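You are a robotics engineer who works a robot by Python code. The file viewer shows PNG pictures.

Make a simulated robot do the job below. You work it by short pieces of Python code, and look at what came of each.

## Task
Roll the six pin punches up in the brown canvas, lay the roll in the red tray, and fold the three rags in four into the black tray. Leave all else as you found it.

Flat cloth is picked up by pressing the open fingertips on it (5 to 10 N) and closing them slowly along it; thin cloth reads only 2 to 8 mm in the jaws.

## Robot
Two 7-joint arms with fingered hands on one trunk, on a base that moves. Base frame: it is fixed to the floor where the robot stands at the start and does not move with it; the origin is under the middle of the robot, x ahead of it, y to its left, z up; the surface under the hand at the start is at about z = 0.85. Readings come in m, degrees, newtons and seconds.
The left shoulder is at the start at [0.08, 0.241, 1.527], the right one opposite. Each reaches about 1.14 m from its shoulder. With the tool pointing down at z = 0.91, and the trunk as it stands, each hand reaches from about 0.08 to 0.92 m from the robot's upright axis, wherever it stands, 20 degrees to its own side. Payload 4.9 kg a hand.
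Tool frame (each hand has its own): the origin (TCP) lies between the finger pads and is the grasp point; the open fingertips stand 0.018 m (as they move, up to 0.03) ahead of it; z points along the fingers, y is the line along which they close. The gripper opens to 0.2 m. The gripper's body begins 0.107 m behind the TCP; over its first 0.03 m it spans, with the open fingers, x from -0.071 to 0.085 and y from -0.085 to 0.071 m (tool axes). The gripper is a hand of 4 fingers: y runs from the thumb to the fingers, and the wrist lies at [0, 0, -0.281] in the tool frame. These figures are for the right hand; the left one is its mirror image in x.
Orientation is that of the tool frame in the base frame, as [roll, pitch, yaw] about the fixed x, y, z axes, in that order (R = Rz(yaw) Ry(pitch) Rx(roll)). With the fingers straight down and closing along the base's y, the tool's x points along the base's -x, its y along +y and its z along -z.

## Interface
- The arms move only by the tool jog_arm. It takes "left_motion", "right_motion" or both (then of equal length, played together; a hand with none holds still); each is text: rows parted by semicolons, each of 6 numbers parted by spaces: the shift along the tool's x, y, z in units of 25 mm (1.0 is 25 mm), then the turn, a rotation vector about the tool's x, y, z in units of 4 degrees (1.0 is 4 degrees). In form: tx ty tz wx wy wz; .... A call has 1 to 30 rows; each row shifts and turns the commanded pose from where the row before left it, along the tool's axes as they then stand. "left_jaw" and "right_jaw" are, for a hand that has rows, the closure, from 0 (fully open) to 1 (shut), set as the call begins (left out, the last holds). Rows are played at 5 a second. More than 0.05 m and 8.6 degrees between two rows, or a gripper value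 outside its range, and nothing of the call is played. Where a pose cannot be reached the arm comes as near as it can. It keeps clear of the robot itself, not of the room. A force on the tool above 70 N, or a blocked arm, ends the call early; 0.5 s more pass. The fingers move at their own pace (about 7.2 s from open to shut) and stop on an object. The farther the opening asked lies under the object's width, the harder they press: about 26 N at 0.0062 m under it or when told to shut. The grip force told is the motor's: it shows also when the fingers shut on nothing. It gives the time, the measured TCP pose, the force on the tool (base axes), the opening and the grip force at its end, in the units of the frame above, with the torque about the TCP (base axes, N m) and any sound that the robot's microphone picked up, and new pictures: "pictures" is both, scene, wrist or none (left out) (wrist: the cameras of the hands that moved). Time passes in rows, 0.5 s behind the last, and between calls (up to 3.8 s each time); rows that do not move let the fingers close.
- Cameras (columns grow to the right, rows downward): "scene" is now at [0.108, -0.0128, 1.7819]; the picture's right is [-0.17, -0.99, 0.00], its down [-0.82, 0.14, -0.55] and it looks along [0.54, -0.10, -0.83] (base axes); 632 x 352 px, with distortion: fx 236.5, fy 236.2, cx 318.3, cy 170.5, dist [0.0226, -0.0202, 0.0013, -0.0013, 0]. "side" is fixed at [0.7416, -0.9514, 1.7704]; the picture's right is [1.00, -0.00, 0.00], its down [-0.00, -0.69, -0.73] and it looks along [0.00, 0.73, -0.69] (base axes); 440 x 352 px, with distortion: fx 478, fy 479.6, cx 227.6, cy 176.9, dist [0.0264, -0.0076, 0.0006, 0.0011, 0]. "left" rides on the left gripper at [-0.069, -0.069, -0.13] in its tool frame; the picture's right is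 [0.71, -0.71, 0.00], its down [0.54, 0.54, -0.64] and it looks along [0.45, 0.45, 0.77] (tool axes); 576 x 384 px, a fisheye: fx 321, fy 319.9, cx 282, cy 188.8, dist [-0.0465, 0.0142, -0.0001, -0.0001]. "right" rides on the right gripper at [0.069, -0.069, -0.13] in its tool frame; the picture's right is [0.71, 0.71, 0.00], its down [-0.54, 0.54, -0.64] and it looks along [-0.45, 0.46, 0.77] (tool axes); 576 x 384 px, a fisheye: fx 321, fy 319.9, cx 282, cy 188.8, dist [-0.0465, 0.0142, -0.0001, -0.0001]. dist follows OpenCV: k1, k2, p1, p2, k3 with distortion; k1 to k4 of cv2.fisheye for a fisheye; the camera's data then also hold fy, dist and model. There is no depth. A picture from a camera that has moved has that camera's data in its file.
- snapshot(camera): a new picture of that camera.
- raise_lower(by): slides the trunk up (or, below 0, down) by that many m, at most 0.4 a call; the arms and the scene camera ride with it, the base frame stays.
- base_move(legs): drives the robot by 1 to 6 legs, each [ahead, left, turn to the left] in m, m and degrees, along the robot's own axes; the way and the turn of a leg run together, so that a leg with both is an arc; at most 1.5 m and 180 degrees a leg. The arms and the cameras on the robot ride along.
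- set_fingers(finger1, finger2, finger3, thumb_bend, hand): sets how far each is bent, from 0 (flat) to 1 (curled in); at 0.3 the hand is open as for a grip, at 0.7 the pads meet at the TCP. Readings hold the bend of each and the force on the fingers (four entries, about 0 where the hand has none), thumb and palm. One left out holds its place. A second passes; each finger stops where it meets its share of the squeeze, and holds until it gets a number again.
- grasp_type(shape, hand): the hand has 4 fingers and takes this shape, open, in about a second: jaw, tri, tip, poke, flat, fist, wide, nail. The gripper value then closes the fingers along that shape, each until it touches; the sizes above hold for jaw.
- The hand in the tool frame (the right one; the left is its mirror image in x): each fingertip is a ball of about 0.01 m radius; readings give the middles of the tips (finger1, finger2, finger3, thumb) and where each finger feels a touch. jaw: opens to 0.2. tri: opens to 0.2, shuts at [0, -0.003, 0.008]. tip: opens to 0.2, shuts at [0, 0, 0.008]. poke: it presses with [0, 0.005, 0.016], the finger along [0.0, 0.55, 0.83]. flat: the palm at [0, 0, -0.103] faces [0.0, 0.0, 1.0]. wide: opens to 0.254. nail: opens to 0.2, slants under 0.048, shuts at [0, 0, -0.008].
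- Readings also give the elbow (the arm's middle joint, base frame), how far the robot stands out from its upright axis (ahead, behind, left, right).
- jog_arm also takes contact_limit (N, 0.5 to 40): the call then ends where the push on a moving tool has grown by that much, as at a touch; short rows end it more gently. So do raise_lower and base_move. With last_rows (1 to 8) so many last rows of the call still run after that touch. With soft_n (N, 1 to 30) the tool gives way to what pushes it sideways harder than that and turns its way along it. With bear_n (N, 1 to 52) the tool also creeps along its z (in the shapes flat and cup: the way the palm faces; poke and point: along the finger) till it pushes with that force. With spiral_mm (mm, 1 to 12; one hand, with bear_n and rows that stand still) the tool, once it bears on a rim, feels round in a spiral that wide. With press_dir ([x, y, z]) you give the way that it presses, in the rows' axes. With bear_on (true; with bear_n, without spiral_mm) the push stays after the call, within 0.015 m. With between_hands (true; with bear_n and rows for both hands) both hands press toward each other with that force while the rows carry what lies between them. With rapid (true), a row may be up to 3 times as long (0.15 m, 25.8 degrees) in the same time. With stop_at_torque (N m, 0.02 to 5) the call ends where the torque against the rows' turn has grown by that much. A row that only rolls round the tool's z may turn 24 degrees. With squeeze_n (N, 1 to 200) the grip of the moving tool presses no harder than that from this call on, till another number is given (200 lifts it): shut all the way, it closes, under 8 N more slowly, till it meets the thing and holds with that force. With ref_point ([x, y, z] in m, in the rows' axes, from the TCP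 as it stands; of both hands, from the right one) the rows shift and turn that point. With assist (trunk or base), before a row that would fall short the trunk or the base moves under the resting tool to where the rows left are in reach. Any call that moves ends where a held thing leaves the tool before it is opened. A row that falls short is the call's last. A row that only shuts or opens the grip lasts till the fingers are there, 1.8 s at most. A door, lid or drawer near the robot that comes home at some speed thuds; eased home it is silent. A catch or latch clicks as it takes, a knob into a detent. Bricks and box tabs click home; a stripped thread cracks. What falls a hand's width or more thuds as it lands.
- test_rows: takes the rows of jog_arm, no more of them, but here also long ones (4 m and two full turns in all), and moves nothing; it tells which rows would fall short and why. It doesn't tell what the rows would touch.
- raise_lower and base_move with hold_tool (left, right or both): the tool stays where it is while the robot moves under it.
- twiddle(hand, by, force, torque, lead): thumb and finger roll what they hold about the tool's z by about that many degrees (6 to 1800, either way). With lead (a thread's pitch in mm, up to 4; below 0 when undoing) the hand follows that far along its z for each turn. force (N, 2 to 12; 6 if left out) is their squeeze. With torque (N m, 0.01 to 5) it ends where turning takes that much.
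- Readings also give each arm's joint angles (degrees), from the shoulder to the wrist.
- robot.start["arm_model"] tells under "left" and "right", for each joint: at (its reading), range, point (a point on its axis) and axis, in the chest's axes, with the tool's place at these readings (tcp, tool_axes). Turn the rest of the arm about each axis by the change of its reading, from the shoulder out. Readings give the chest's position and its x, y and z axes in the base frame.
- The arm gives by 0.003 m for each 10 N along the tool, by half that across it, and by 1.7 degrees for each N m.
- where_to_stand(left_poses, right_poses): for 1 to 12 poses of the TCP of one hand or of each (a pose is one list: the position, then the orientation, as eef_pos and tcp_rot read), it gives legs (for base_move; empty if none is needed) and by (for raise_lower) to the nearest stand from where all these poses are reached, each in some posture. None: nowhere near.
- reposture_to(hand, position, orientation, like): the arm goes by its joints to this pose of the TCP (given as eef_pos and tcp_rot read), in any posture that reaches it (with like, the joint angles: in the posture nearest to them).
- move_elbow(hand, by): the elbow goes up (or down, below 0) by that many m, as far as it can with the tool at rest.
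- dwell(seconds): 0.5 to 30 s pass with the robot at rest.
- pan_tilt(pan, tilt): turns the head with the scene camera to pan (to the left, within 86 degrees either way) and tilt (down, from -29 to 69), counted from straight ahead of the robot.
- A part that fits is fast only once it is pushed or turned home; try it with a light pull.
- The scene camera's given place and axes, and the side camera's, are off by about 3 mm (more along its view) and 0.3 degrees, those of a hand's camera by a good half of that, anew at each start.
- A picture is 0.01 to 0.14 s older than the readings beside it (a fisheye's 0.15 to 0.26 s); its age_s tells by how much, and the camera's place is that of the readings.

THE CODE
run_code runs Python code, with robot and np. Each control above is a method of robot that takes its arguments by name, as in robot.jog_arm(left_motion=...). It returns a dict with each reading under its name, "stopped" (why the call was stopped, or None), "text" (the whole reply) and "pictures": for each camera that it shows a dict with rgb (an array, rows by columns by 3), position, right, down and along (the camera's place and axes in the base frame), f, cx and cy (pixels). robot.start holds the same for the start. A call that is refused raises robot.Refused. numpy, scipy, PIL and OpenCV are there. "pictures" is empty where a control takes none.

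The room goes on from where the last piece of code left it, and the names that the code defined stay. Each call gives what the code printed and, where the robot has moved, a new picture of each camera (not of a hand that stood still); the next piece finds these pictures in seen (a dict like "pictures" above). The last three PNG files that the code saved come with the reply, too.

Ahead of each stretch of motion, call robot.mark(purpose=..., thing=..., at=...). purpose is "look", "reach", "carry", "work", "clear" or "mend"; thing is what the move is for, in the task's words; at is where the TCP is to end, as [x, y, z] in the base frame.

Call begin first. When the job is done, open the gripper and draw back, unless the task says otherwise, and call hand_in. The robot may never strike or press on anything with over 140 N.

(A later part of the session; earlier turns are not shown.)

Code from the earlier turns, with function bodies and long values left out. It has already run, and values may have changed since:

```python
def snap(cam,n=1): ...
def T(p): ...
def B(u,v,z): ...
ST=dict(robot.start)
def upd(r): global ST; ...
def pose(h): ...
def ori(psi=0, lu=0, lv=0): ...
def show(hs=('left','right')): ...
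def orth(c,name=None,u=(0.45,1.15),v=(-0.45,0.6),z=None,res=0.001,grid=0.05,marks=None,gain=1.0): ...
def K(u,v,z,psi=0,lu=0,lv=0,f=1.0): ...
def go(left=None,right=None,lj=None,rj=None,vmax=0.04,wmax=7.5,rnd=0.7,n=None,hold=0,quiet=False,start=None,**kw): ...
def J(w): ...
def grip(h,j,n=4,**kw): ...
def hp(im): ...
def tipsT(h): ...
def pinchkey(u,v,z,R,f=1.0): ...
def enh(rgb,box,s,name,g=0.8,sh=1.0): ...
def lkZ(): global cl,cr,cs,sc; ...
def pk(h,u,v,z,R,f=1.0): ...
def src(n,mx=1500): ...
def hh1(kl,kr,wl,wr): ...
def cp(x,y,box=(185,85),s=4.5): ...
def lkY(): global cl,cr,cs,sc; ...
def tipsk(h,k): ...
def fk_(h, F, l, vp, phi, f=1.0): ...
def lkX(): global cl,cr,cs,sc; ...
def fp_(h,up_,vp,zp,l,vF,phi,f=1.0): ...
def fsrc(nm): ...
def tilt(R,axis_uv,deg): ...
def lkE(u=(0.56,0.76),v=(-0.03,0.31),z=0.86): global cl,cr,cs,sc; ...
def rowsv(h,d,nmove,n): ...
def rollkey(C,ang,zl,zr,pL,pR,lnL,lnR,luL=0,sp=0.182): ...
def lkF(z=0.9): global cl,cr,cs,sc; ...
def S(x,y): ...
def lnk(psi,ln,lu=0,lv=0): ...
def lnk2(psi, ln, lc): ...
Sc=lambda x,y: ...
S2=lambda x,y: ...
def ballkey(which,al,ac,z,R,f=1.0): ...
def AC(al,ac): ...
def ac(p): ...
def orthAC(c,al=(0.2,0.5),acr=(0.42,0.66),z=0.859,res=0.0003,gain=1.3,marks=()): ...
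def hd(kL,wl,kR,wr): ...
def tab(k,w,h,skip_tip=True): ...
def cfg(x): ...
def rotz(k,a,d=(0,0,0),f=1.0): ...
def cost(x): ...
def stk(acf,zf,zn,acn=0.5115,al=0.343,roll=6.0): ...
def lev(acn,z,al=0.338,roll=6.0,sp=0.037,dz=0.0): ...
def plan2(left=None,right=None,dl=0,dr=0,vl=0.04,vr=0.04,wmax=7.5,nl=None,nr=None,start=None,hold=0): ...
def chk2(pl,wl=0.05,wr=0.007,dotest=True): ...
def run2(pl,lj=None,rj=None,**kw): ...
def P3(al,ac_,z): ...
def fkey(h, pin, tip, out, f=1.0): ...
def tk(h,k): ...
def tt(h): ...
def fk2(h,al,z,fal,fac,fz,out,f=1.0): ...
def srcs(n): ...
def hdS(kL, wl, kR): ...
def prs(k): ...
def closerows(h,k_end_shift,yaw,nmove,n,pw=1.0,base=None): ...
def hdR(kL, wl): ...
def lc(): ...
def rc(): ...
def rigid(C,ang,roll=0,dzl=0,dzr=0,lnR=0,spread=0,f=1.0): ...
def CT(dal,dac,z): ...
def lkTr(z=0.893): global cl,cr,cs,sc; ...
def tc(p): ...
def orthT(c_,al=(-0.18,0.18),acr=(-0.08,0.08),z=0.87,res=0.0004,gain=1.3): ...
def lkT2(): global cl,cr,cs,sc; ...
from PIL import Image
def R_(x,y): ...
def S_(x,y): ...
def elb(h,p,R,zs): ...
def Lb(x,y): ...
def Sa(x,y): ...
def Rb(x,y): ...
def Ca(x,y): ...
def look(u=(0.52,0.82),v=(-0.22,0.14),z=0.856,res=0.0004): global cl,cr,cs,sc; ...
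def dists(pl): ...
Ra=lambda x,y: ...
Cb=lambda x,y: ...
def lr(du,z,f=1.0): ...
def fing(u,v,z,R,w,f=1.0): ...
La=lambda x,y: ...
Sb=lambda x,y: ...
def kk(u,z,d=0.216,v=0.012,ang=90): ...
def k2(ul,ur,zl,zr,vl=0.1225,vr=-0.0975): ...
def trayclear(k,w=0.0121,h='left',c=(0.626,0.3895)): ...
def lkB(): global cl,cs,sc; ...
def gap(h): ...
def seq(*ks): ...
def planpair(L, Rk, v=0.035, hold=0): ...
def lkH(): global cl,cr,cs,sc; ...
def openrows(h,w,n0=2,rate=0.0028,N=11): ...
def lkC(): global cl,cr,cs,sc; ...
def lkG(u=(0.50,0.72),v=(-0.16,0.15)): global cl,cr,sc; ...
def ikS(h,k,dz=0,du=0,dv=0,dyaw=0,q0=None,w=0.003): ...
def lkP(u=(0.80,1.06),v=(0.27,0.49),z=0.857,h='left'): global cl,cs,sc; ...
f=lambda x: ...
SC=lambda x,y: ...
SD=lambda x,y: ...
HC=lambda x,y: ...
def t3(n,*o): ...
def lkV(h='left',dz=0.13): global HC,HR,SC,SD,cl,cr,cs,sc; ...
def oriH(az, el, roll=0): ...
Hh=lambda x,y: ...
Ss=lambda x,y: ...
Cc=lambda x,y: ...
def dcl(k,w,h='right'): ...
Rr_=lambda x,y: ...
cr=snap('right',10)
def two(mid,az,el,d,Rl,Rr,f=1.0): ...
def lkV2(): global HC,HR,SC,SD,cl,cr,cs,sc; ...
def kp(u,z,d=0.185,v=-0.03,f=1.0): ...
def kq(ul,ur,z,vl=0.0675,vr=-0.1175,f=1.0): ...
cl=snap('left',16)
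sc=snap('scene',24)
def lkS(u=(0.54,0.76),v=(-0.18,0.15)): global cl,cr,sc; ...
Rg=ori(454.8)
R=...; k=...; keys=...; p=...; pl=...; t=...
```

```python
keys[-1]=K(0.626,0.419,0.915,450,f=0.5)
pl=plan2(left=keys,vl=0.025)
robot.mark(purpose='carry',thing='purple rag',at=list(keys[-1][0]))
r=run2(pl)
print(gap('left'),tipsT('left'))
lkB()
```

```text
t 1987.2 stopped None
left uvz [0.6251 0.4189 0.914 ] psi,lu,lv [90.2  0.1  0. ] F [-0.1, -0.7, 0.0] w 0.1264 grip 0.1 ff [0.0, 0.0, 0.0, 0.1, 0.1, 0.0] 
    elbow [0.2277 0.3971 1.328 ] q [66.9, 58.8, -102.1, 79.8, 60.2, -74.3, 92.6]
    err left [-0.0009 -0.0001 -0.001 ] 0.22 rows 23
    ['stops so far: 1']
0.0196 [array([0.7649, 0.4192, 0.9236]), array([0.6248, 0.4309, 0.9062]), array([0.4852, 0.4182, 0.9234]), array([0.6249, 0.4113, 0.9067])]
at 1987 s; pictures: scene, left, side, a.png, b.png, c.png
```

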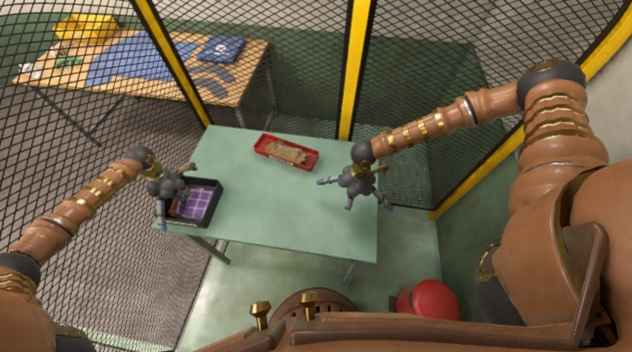

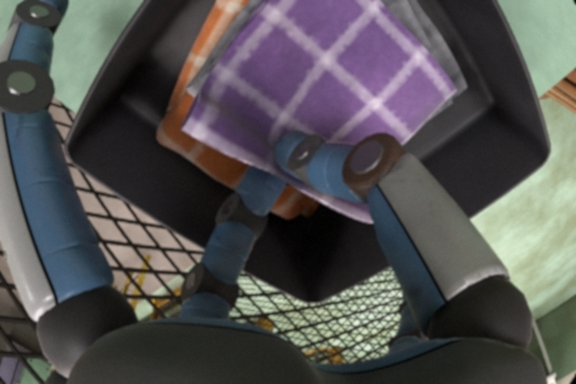

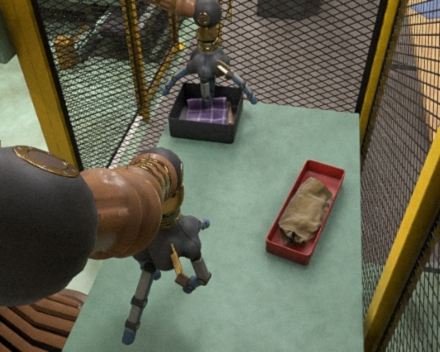

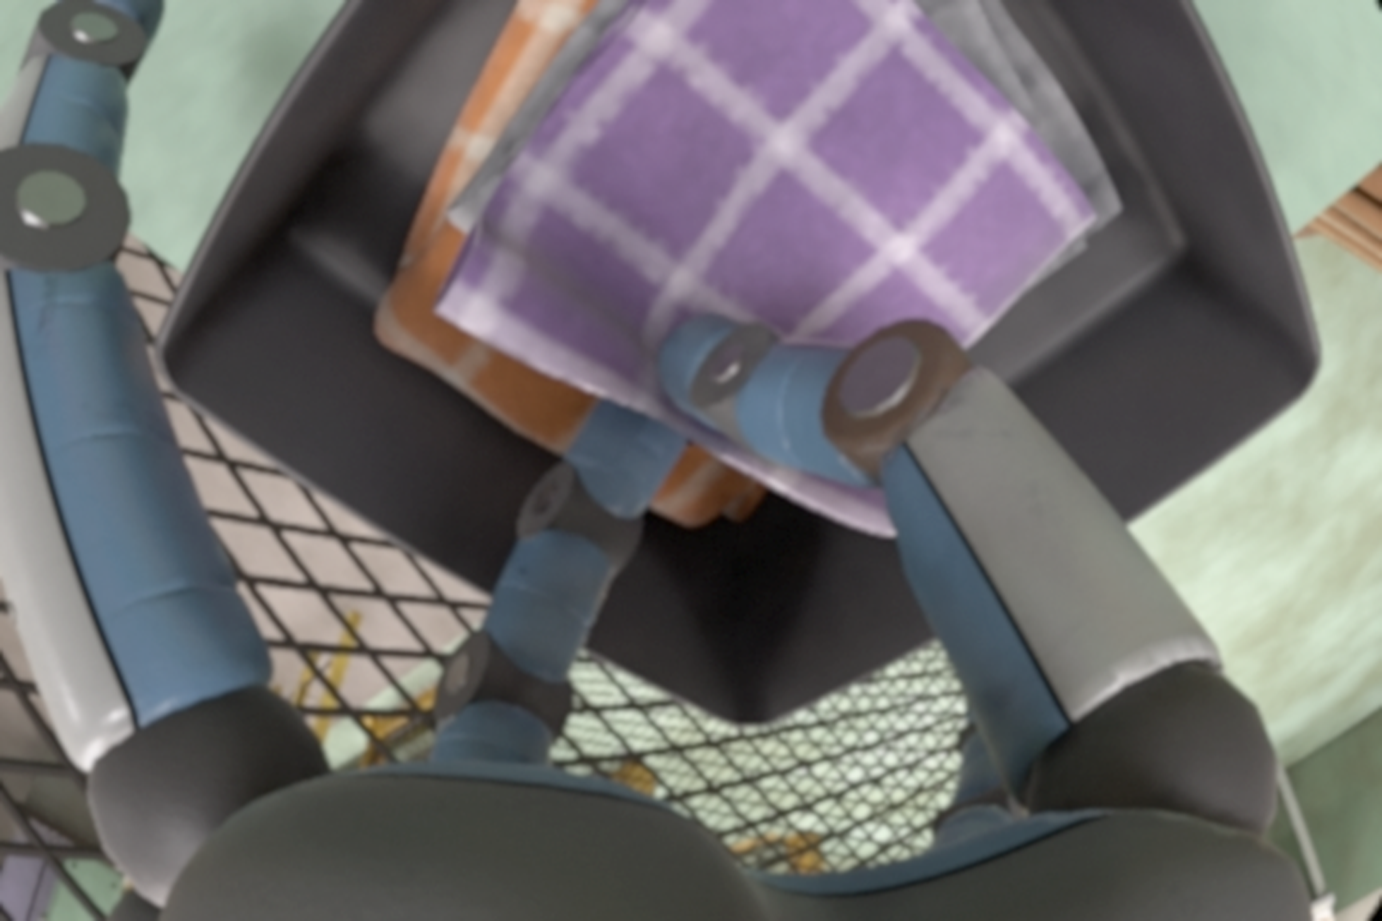

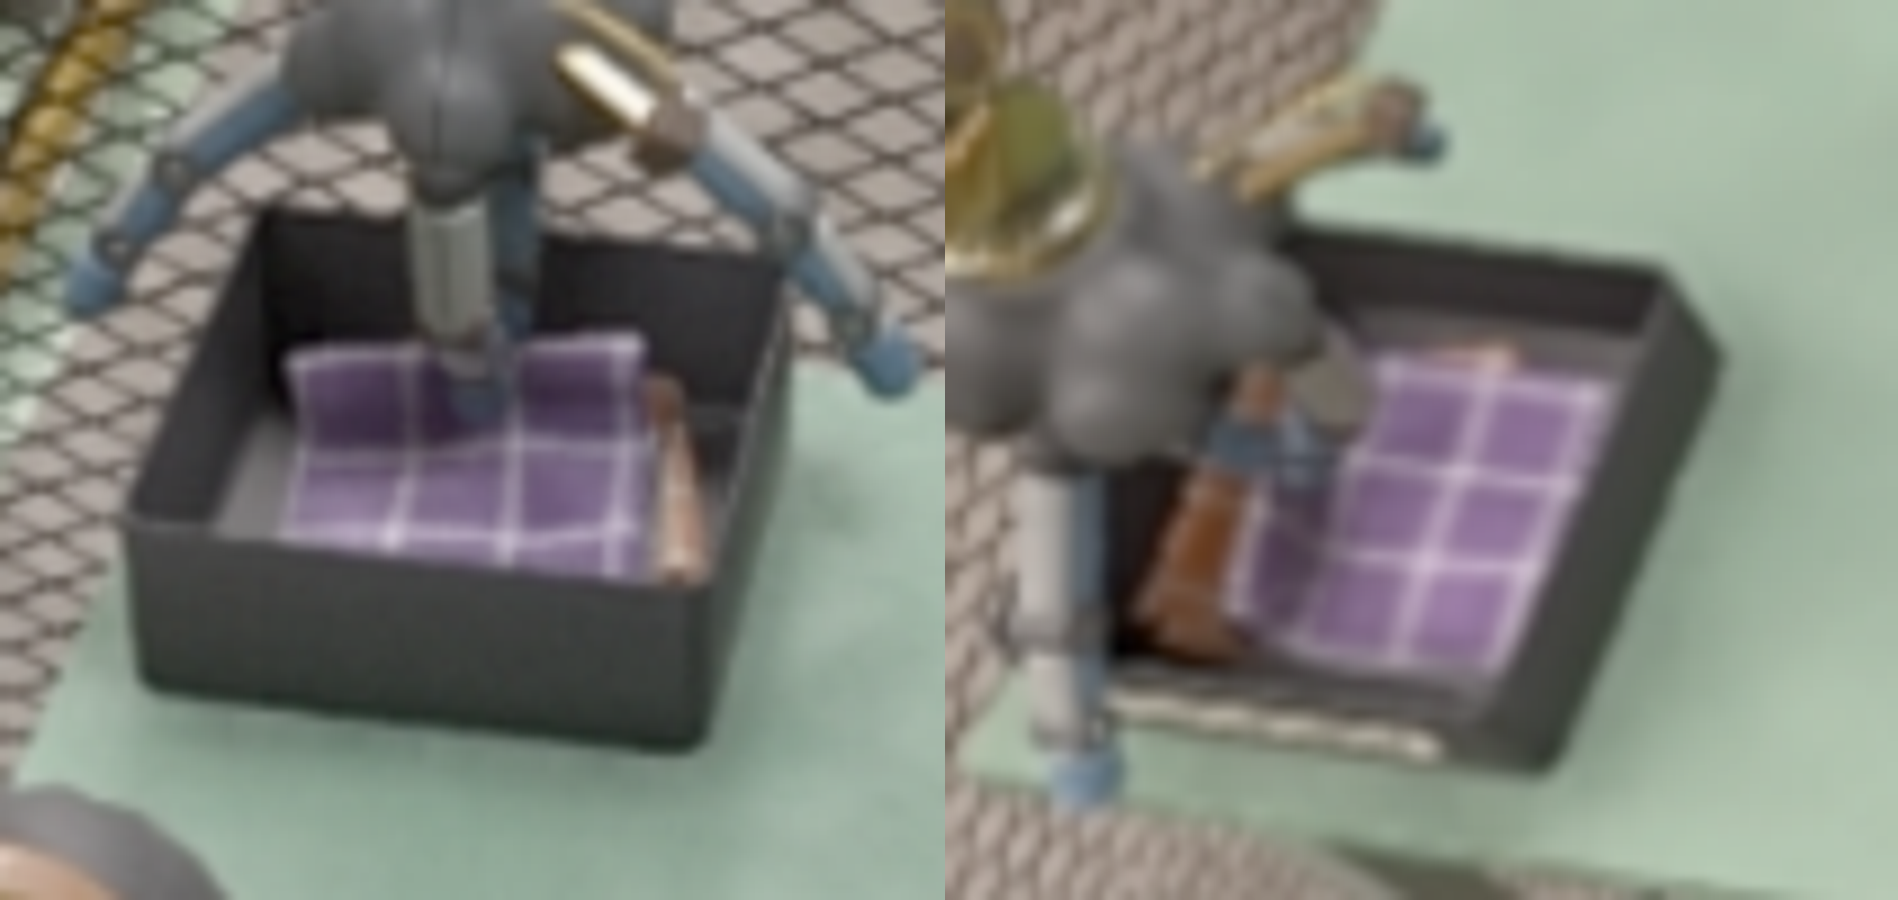

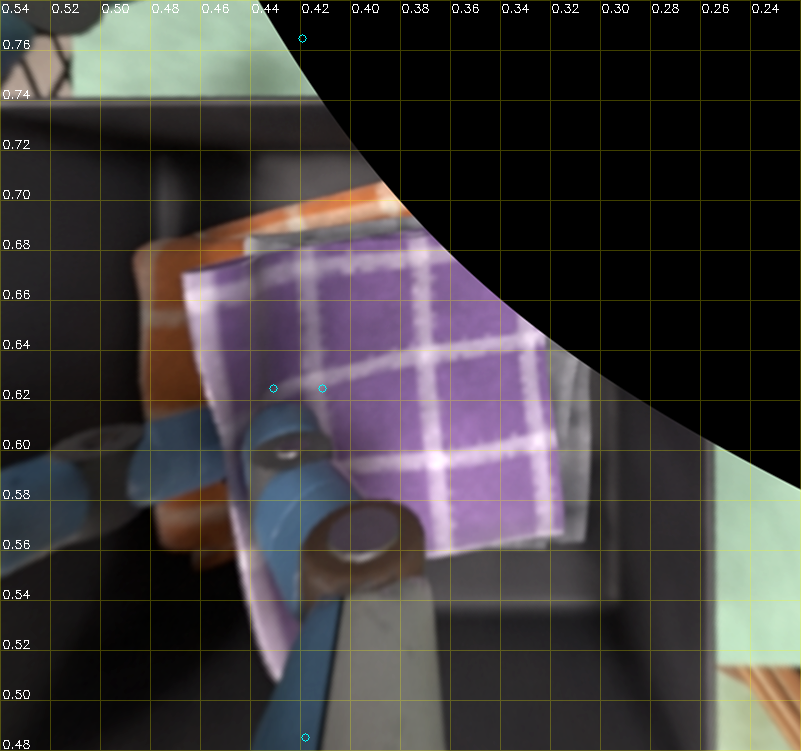

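```python
robot.mark(purpose='clear',thing='purple rag',at=list(B(0.626,0.412,1.0)))
r=upd(robot.set_fingers(finger2=0.645,thumb_bend=0.635,hand='left'));ST['left_shape']='tip'
print(gap('left'),tipsT('left'),ST['left_wrist_force'])
if gap('left')>0.035:
    p,R=pose('left');t=T(p)
    r=go(left=[(B(t[0],t[1]+0.001,0.94),R,0.6),(B(0.626,0.412,1.0),R,1)],vmax=0.025)
lkB()
```

```text
0.052 [array([0.7648, 0.4193, 0.9237]), array([0.6241, 0.4443, 0.9065]), array([0.4851, 0.4183, 0.9235]), array([0.6255, 0.3923, 0.9062])] [-0.2, -0.8, 0.0]
t 1990.4 stopped None
left uvz [0.6256 0.4119 1.0005] psi,lu,lv [90.2  0.  -0. ] F [0.7, -1.3, -0.2] w 0.129 grip 0.0 ff [0.0, 0.0, 0.1, 0.0, 0.1, 0.0] 
    elbow [0.2142 0.4211 1.366 ] q [69.1, 64.2, -99.7, 89.8, 63.8, -81.0, 97.0]
    err left [-0.0004 -0.0001  0.0005] 0.1 rows 6
    ["left joints allow a turn about the tool's z of: [270.0, -110.0]", 'stops so far: 1']
at 1990 s; pictures: scene, left, side, a.png, b.png, c.png
```

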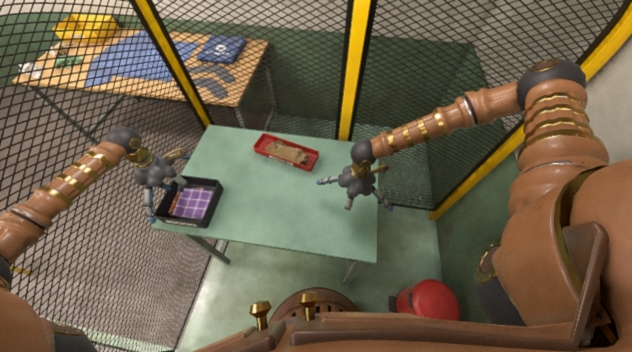

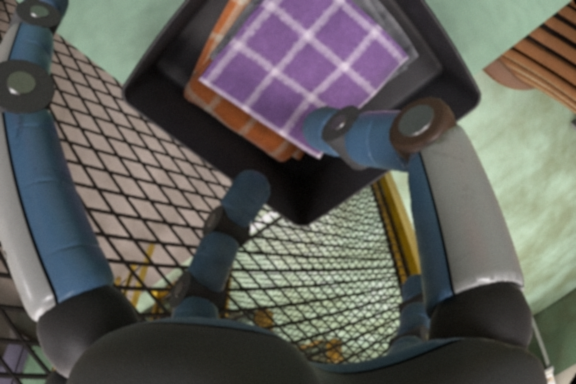

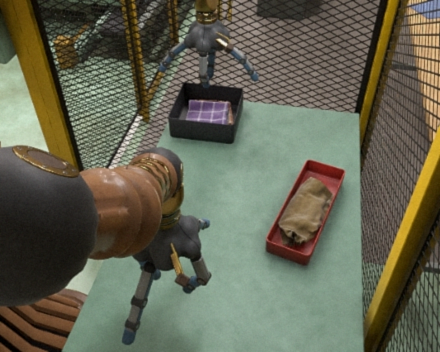

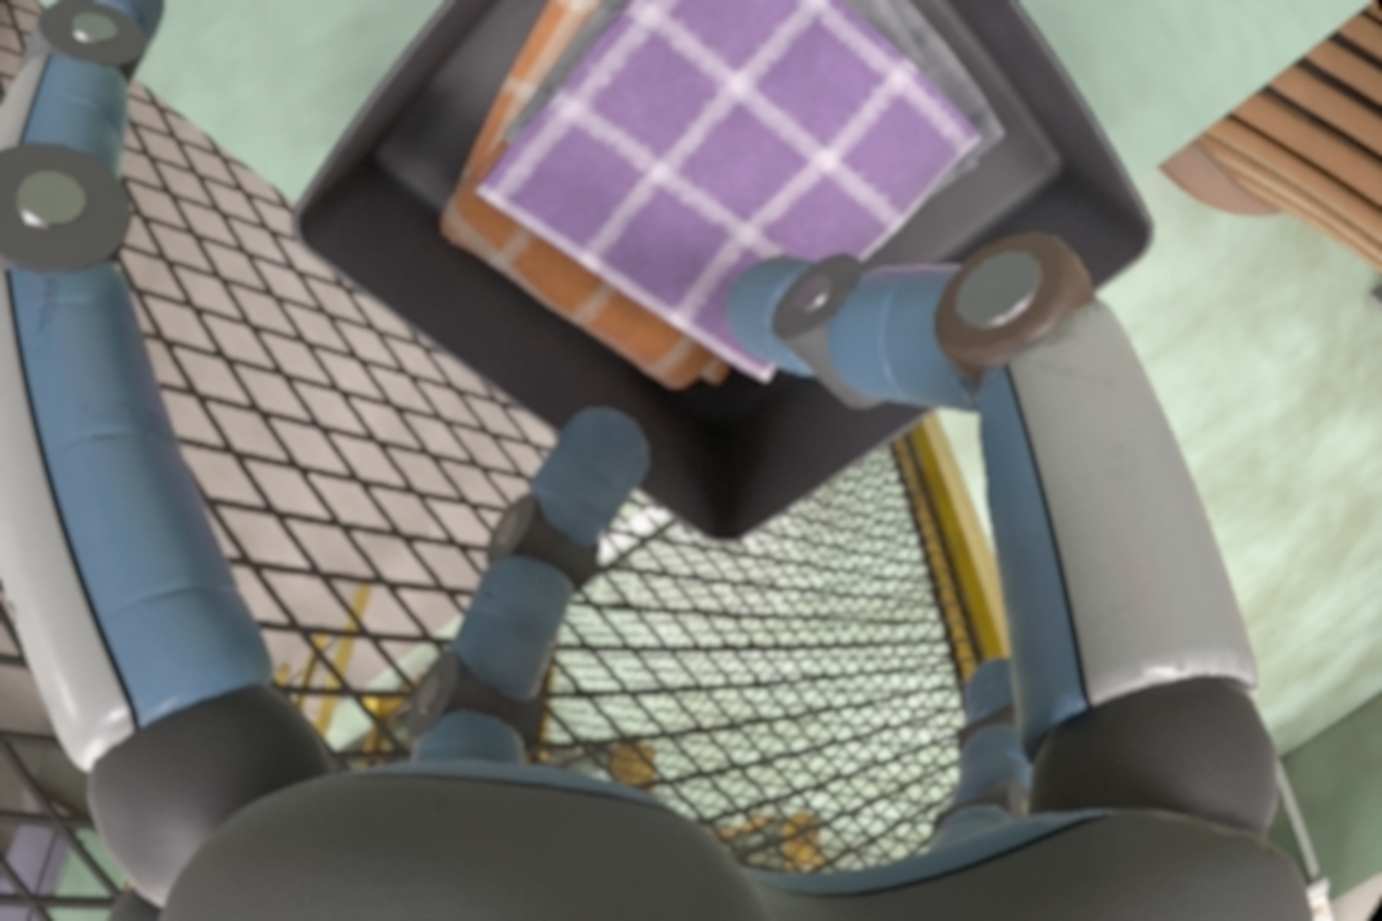

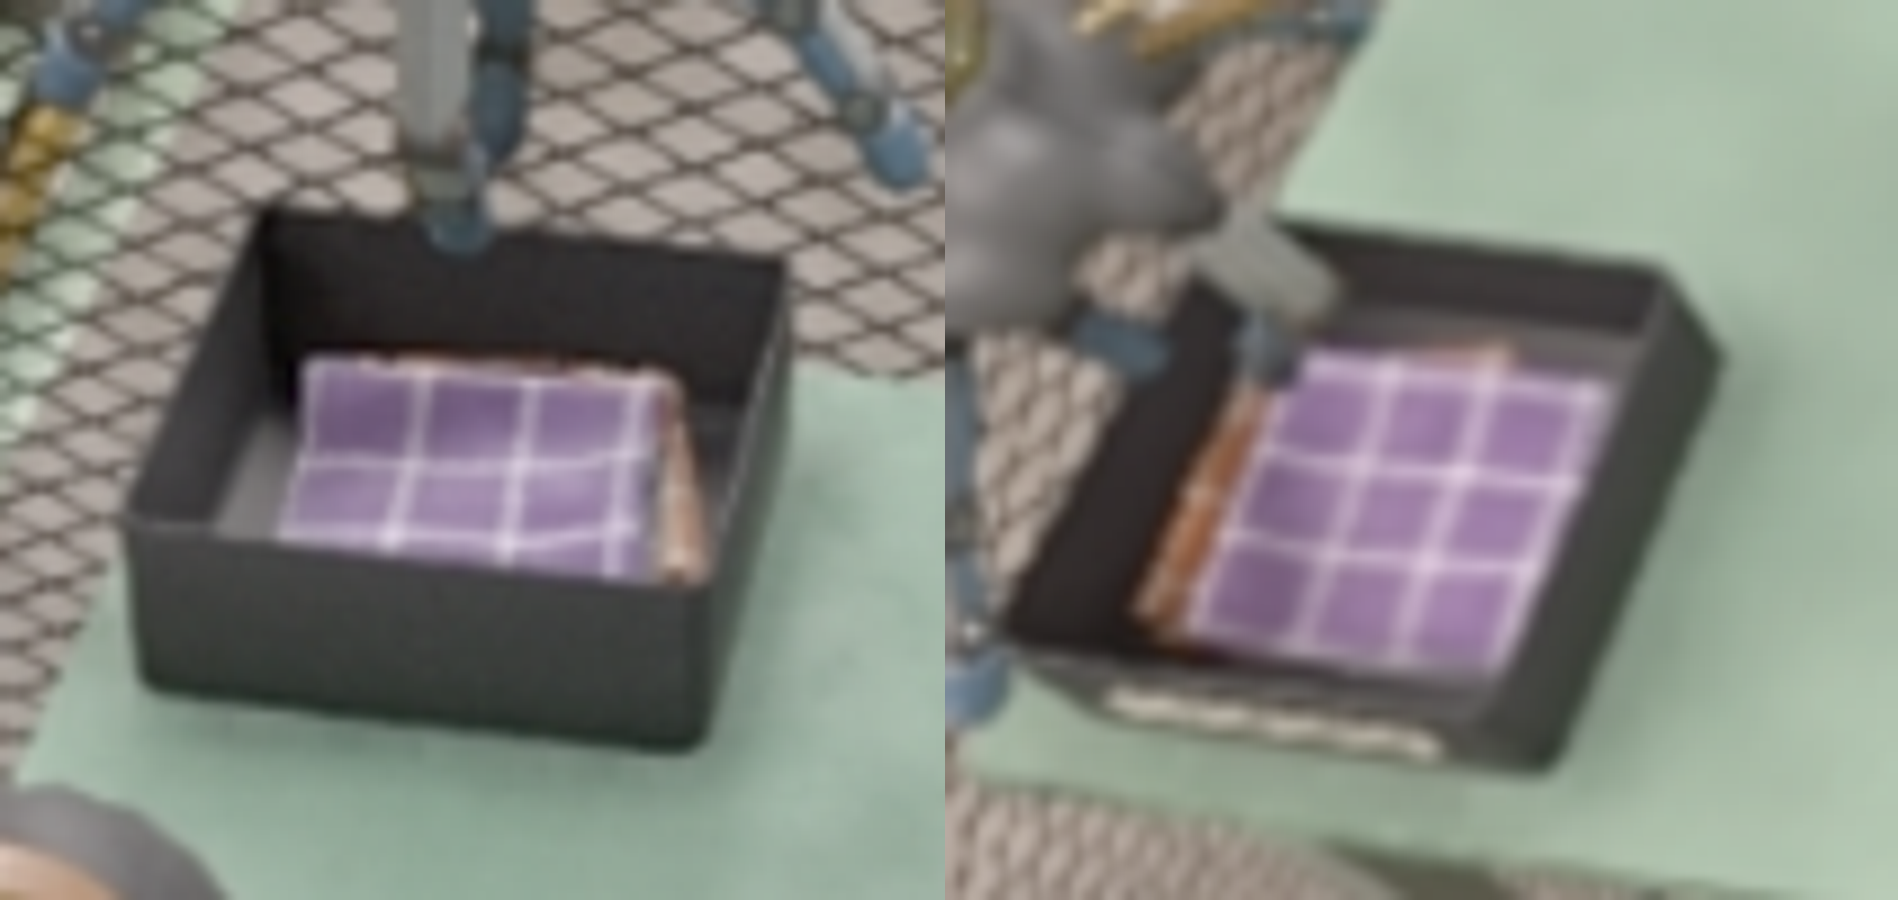

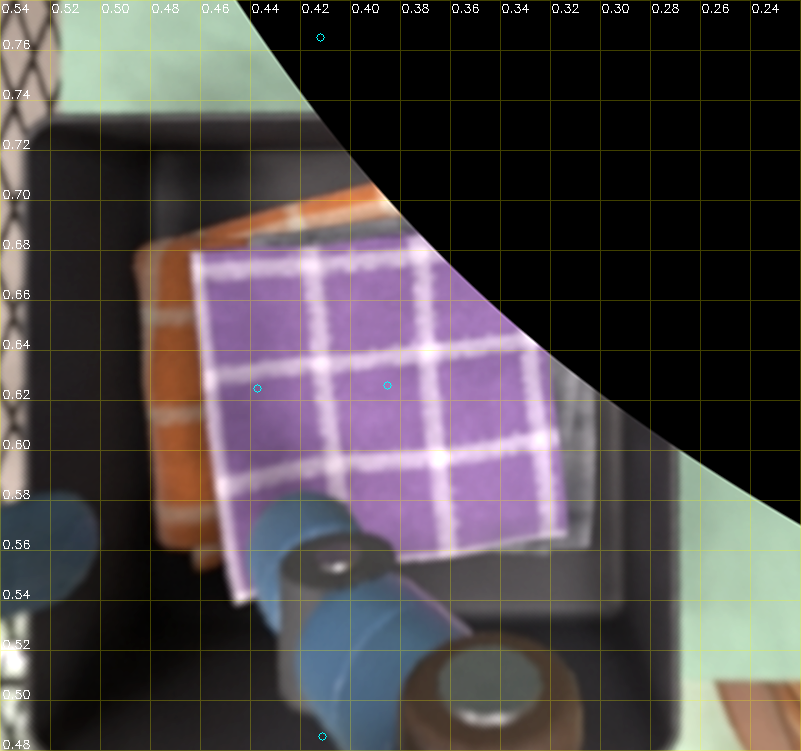

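```python
kl=[K(0.58,0.34,1.06,450),K(0.50,0.25,1.10,450)];kr=[K(0.58,-0.34,1.10,165)]
pl=plan2(left=kl,right=kr,vl=0.025,vr=0.022)
chk2(pl,0.2,0.2)
robot.mark(purpose='clear',thing='rags',at=list(kl[-1][0]))
r=run2(pl,lj=0.0,rj=0.0)
r=upd(robot.dwell(seconds=3));show()
cs=snap('side',20);sc=snap('scene',24)
s0=robot.start['pictures']['side']['rgb']
Image.fromarray(np.hstack([enh(x,(130,60,380,310),3.8,None,g=0.75,sh=0.6) for x in (s0,cs['rgb'])])).save('a.png')
Image.fromarray(np.hstack([enh(cs['rgb'],(255,150,355,275),8,None,g=0.7,sh=0.9),enh(cs['rgb'],(160,70,255,150),12.5,None,g=0.7,sh=0.9)])).save('b.png')
enh(sc['rgb'],(140,115,400,275),7,'c.png',g=0.75,sh=0.9);
```

```text
hand-hand [438, 429, 418, 406, 395, 384, 373, 363, 352, 343, 338]
left black,red,table,lf,bf [ 64.2 296.3 136.2  38.9 387.9] [0 0 0 0 0]
   elbow v 0.422 0.431 q [  81.   66. -105.  128.   62.  -94.  121.]
right black,red,table,lf,bf [435.4 169.1 115.7 704.7 318.8] [0 0 0 0 0]
   elbow v -0.682 -0.617 q [  56.   97. -130.  144.   60.  -62.  -54.]
every row is in reach
t 1993.6 stopped None
left uvz [0.5001 0.2508 1.0993] psi,lu,lv [90.2  0.1  0. ] F [0.5, -1.1, -1.4] w 0.2 grip 0.0 ff [0.1, 0.1, 0.0, 0.0, 0.0, 0.0] 
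    elbow [0.1225 0.4278 1.372 ] q [82.1, 65.7, -105.1, 128.5, 61.8, -94.0, 120.7]
right uvz [ 0.5802 -0.3413  1.1002] psi,lu,lv [165.    0.3  -0.2] F [-0.3, -0.1, -1.6] w 0.198 grip 0.0 ff [0.0, 0.0, 0.1, 0.0, 0.0, 0.0] 
    elbow [ 0.6746 -0.6864  1.594 ] q [56.5, 97.0, -130.0, 144.6, 59.4, -61.9, -53.5]
    err left [ 0.0001  0.0008 -0.0007] 0.22 rows 11
    err right [ 0.0002 -0.0013  0.0002] 0.32 rows 11
    ['stops so far: 1']
t 1996.6 stopped None
left uvz [0.5001 0.2508 1.0993] psi,lu,lv [90.2  0.1  0. ] F [0.4, -1.3, -1.3] w 0.2 grip 0.1 ff [0.0, 0.0, 0.1, 0.0, 0.0, 0.0] 
    elbow [0.1225 0.4278 1.372 ] q [82.1, 65.7, -105.1, 128.5, 61.8, -94.0, 120.7]
right uvz [ 0.5803 -0.3412  1.1002] psi,lu,lv [165.    0.3  -0.1] F [-0.1, 0.0, -1.5] w 0.198 grip 0.0 ff [0.1, 0.1, 0.1, 0.0, 0.0, 0.0] 
    elbow [ 0.6746 -0.6864  1.594 ] q [56.5, 97.0, -130.0, 144.6, 59.4, -61.9, -53.5]
at 1997 s; pictures: scene, right, left, side, a.png, b.png, c.png
```

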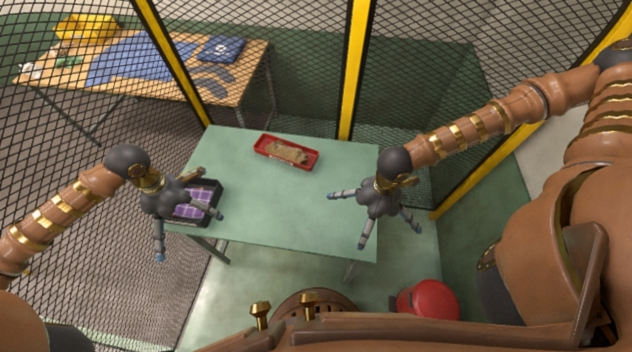

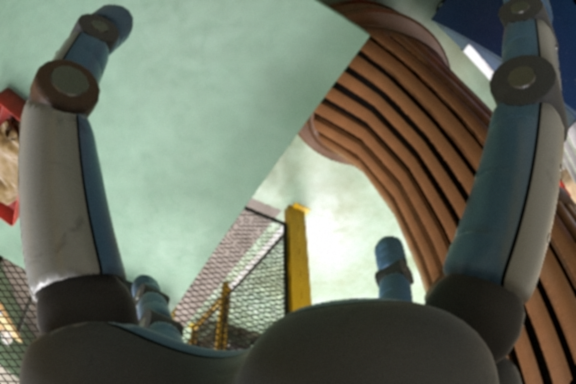

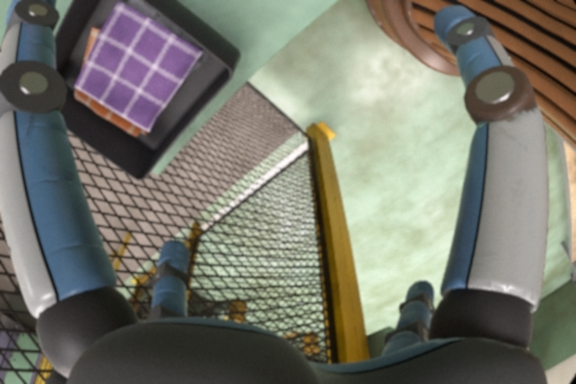

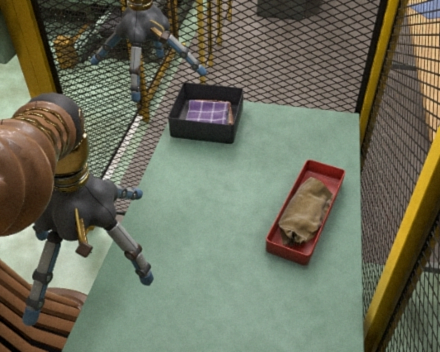

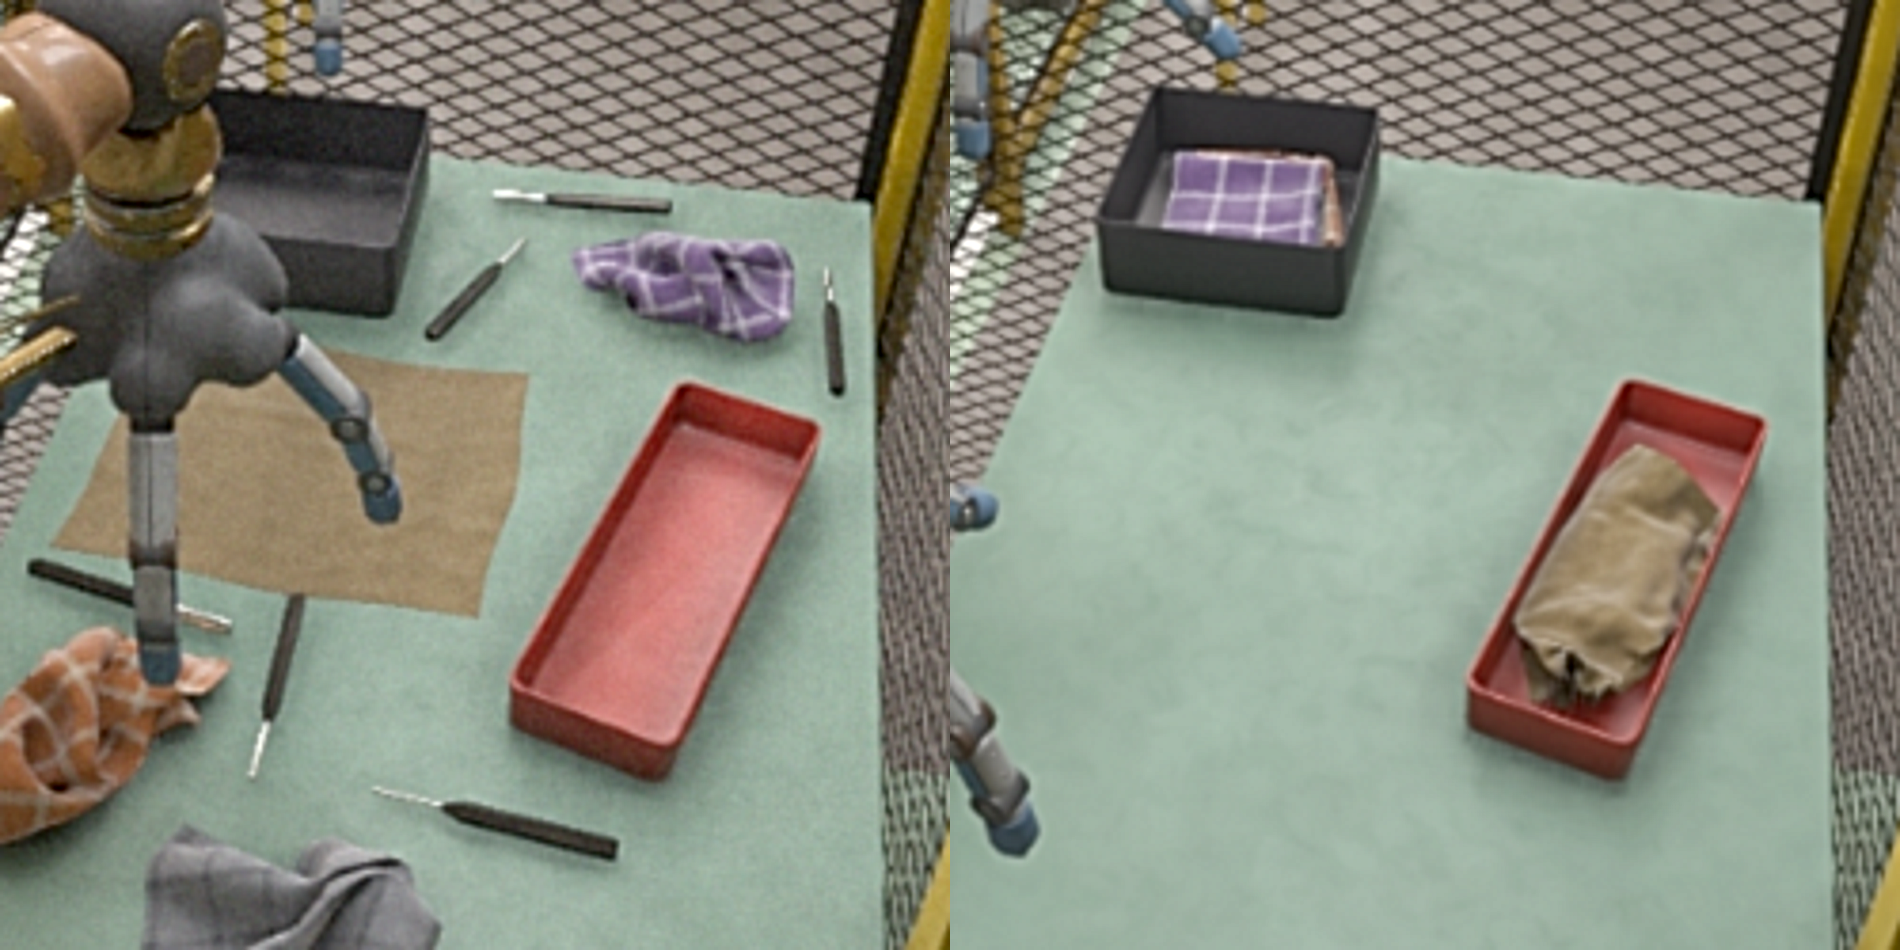

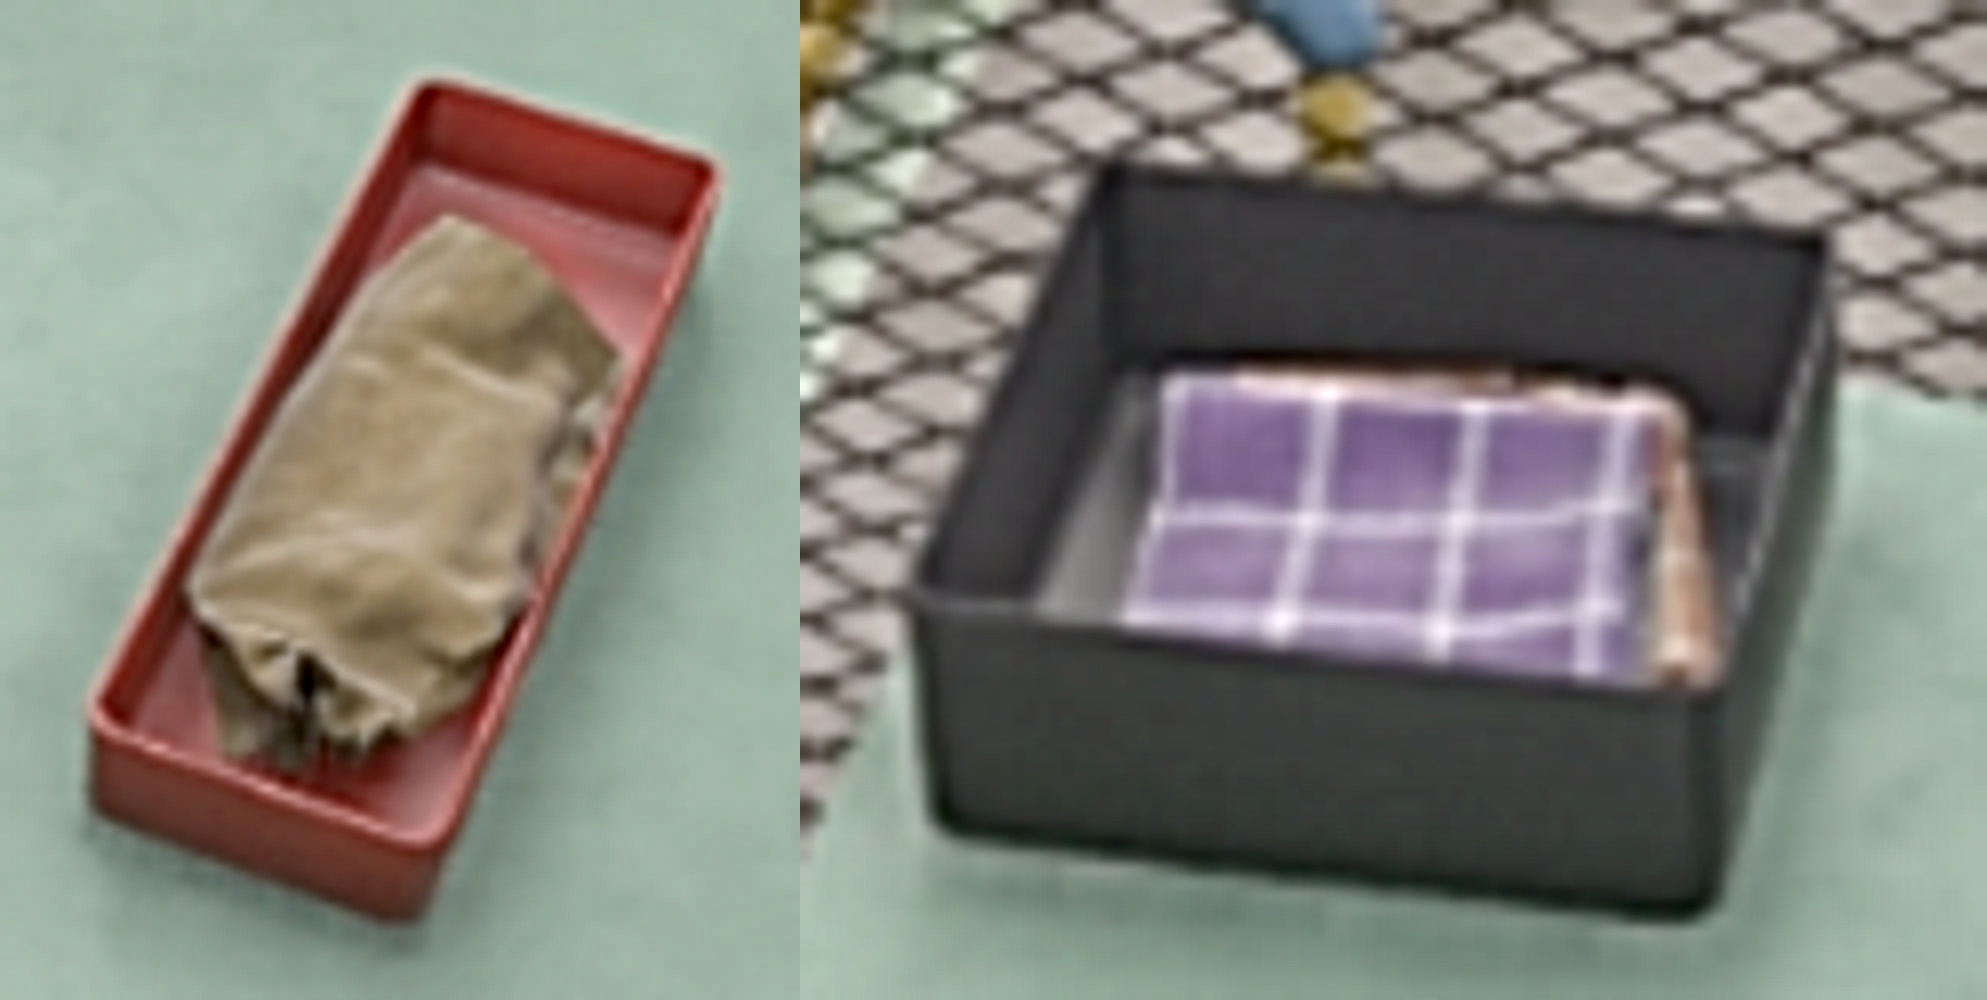

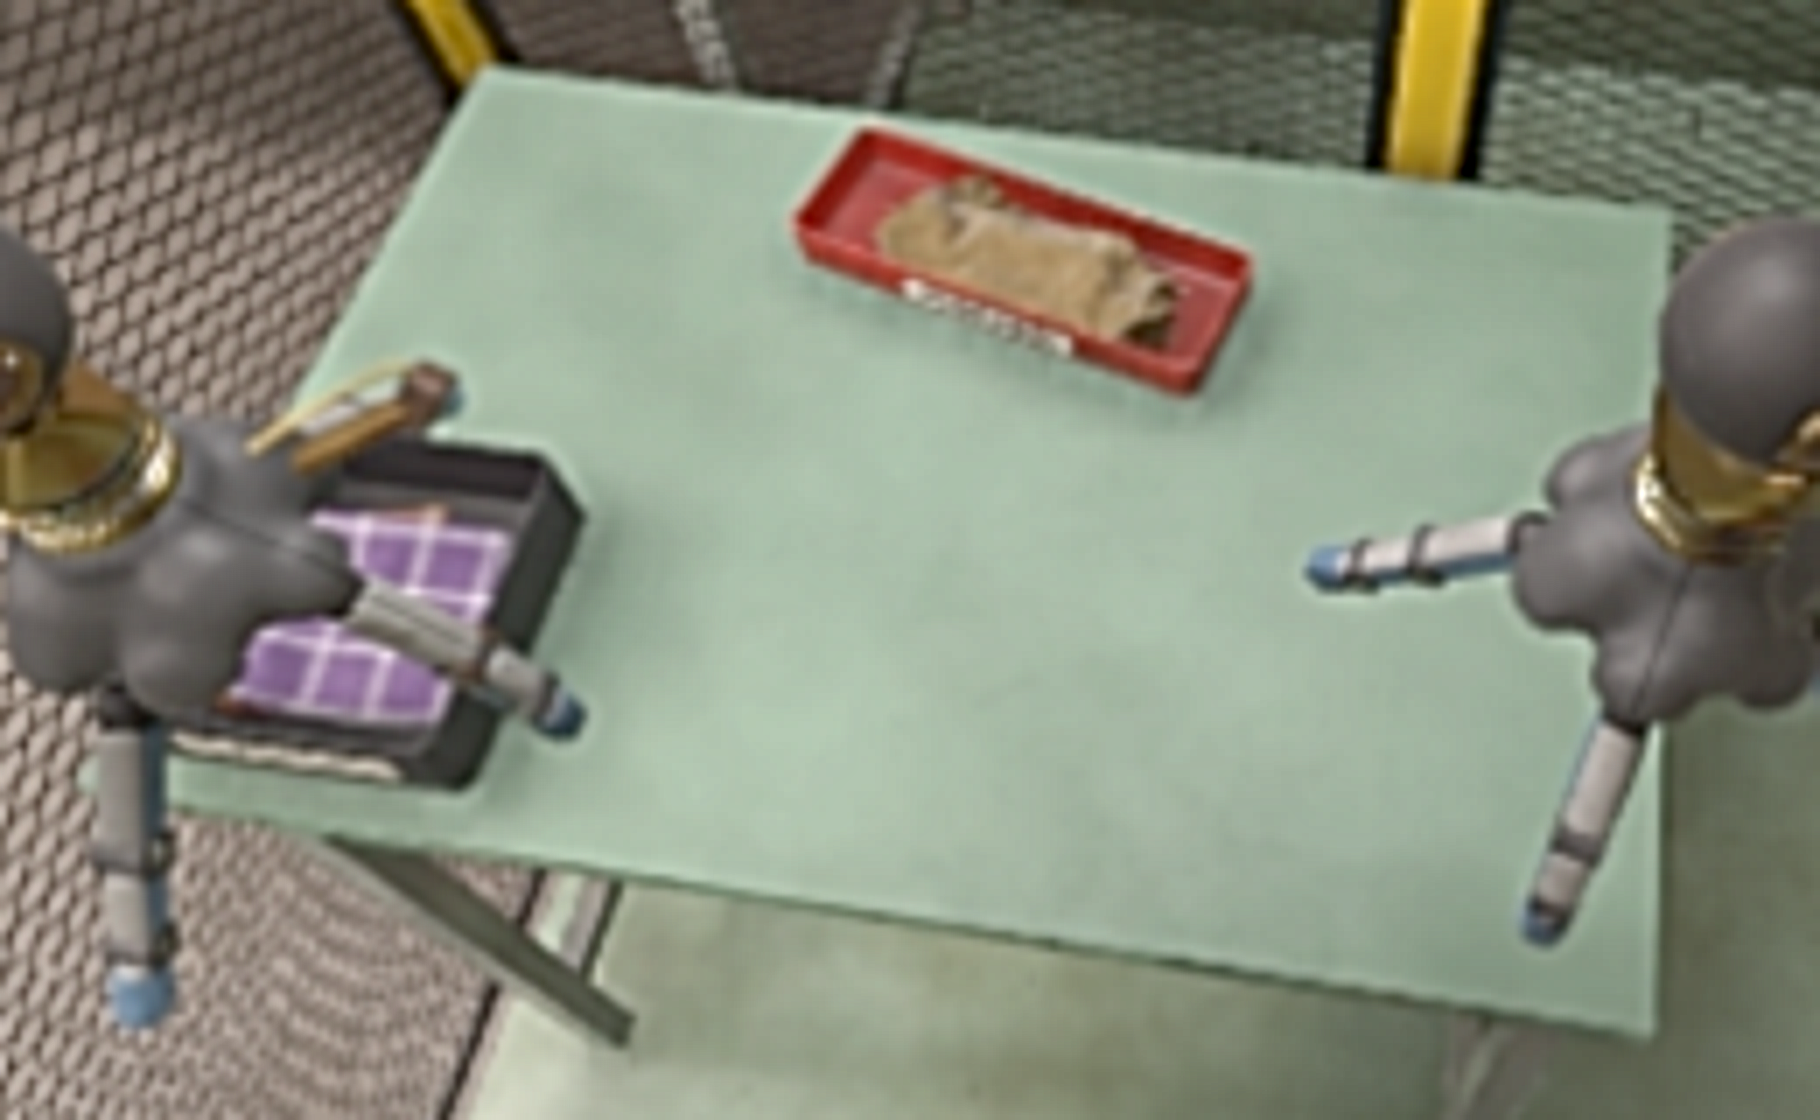

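Request:
hand_in()

```text
Handed in.
```

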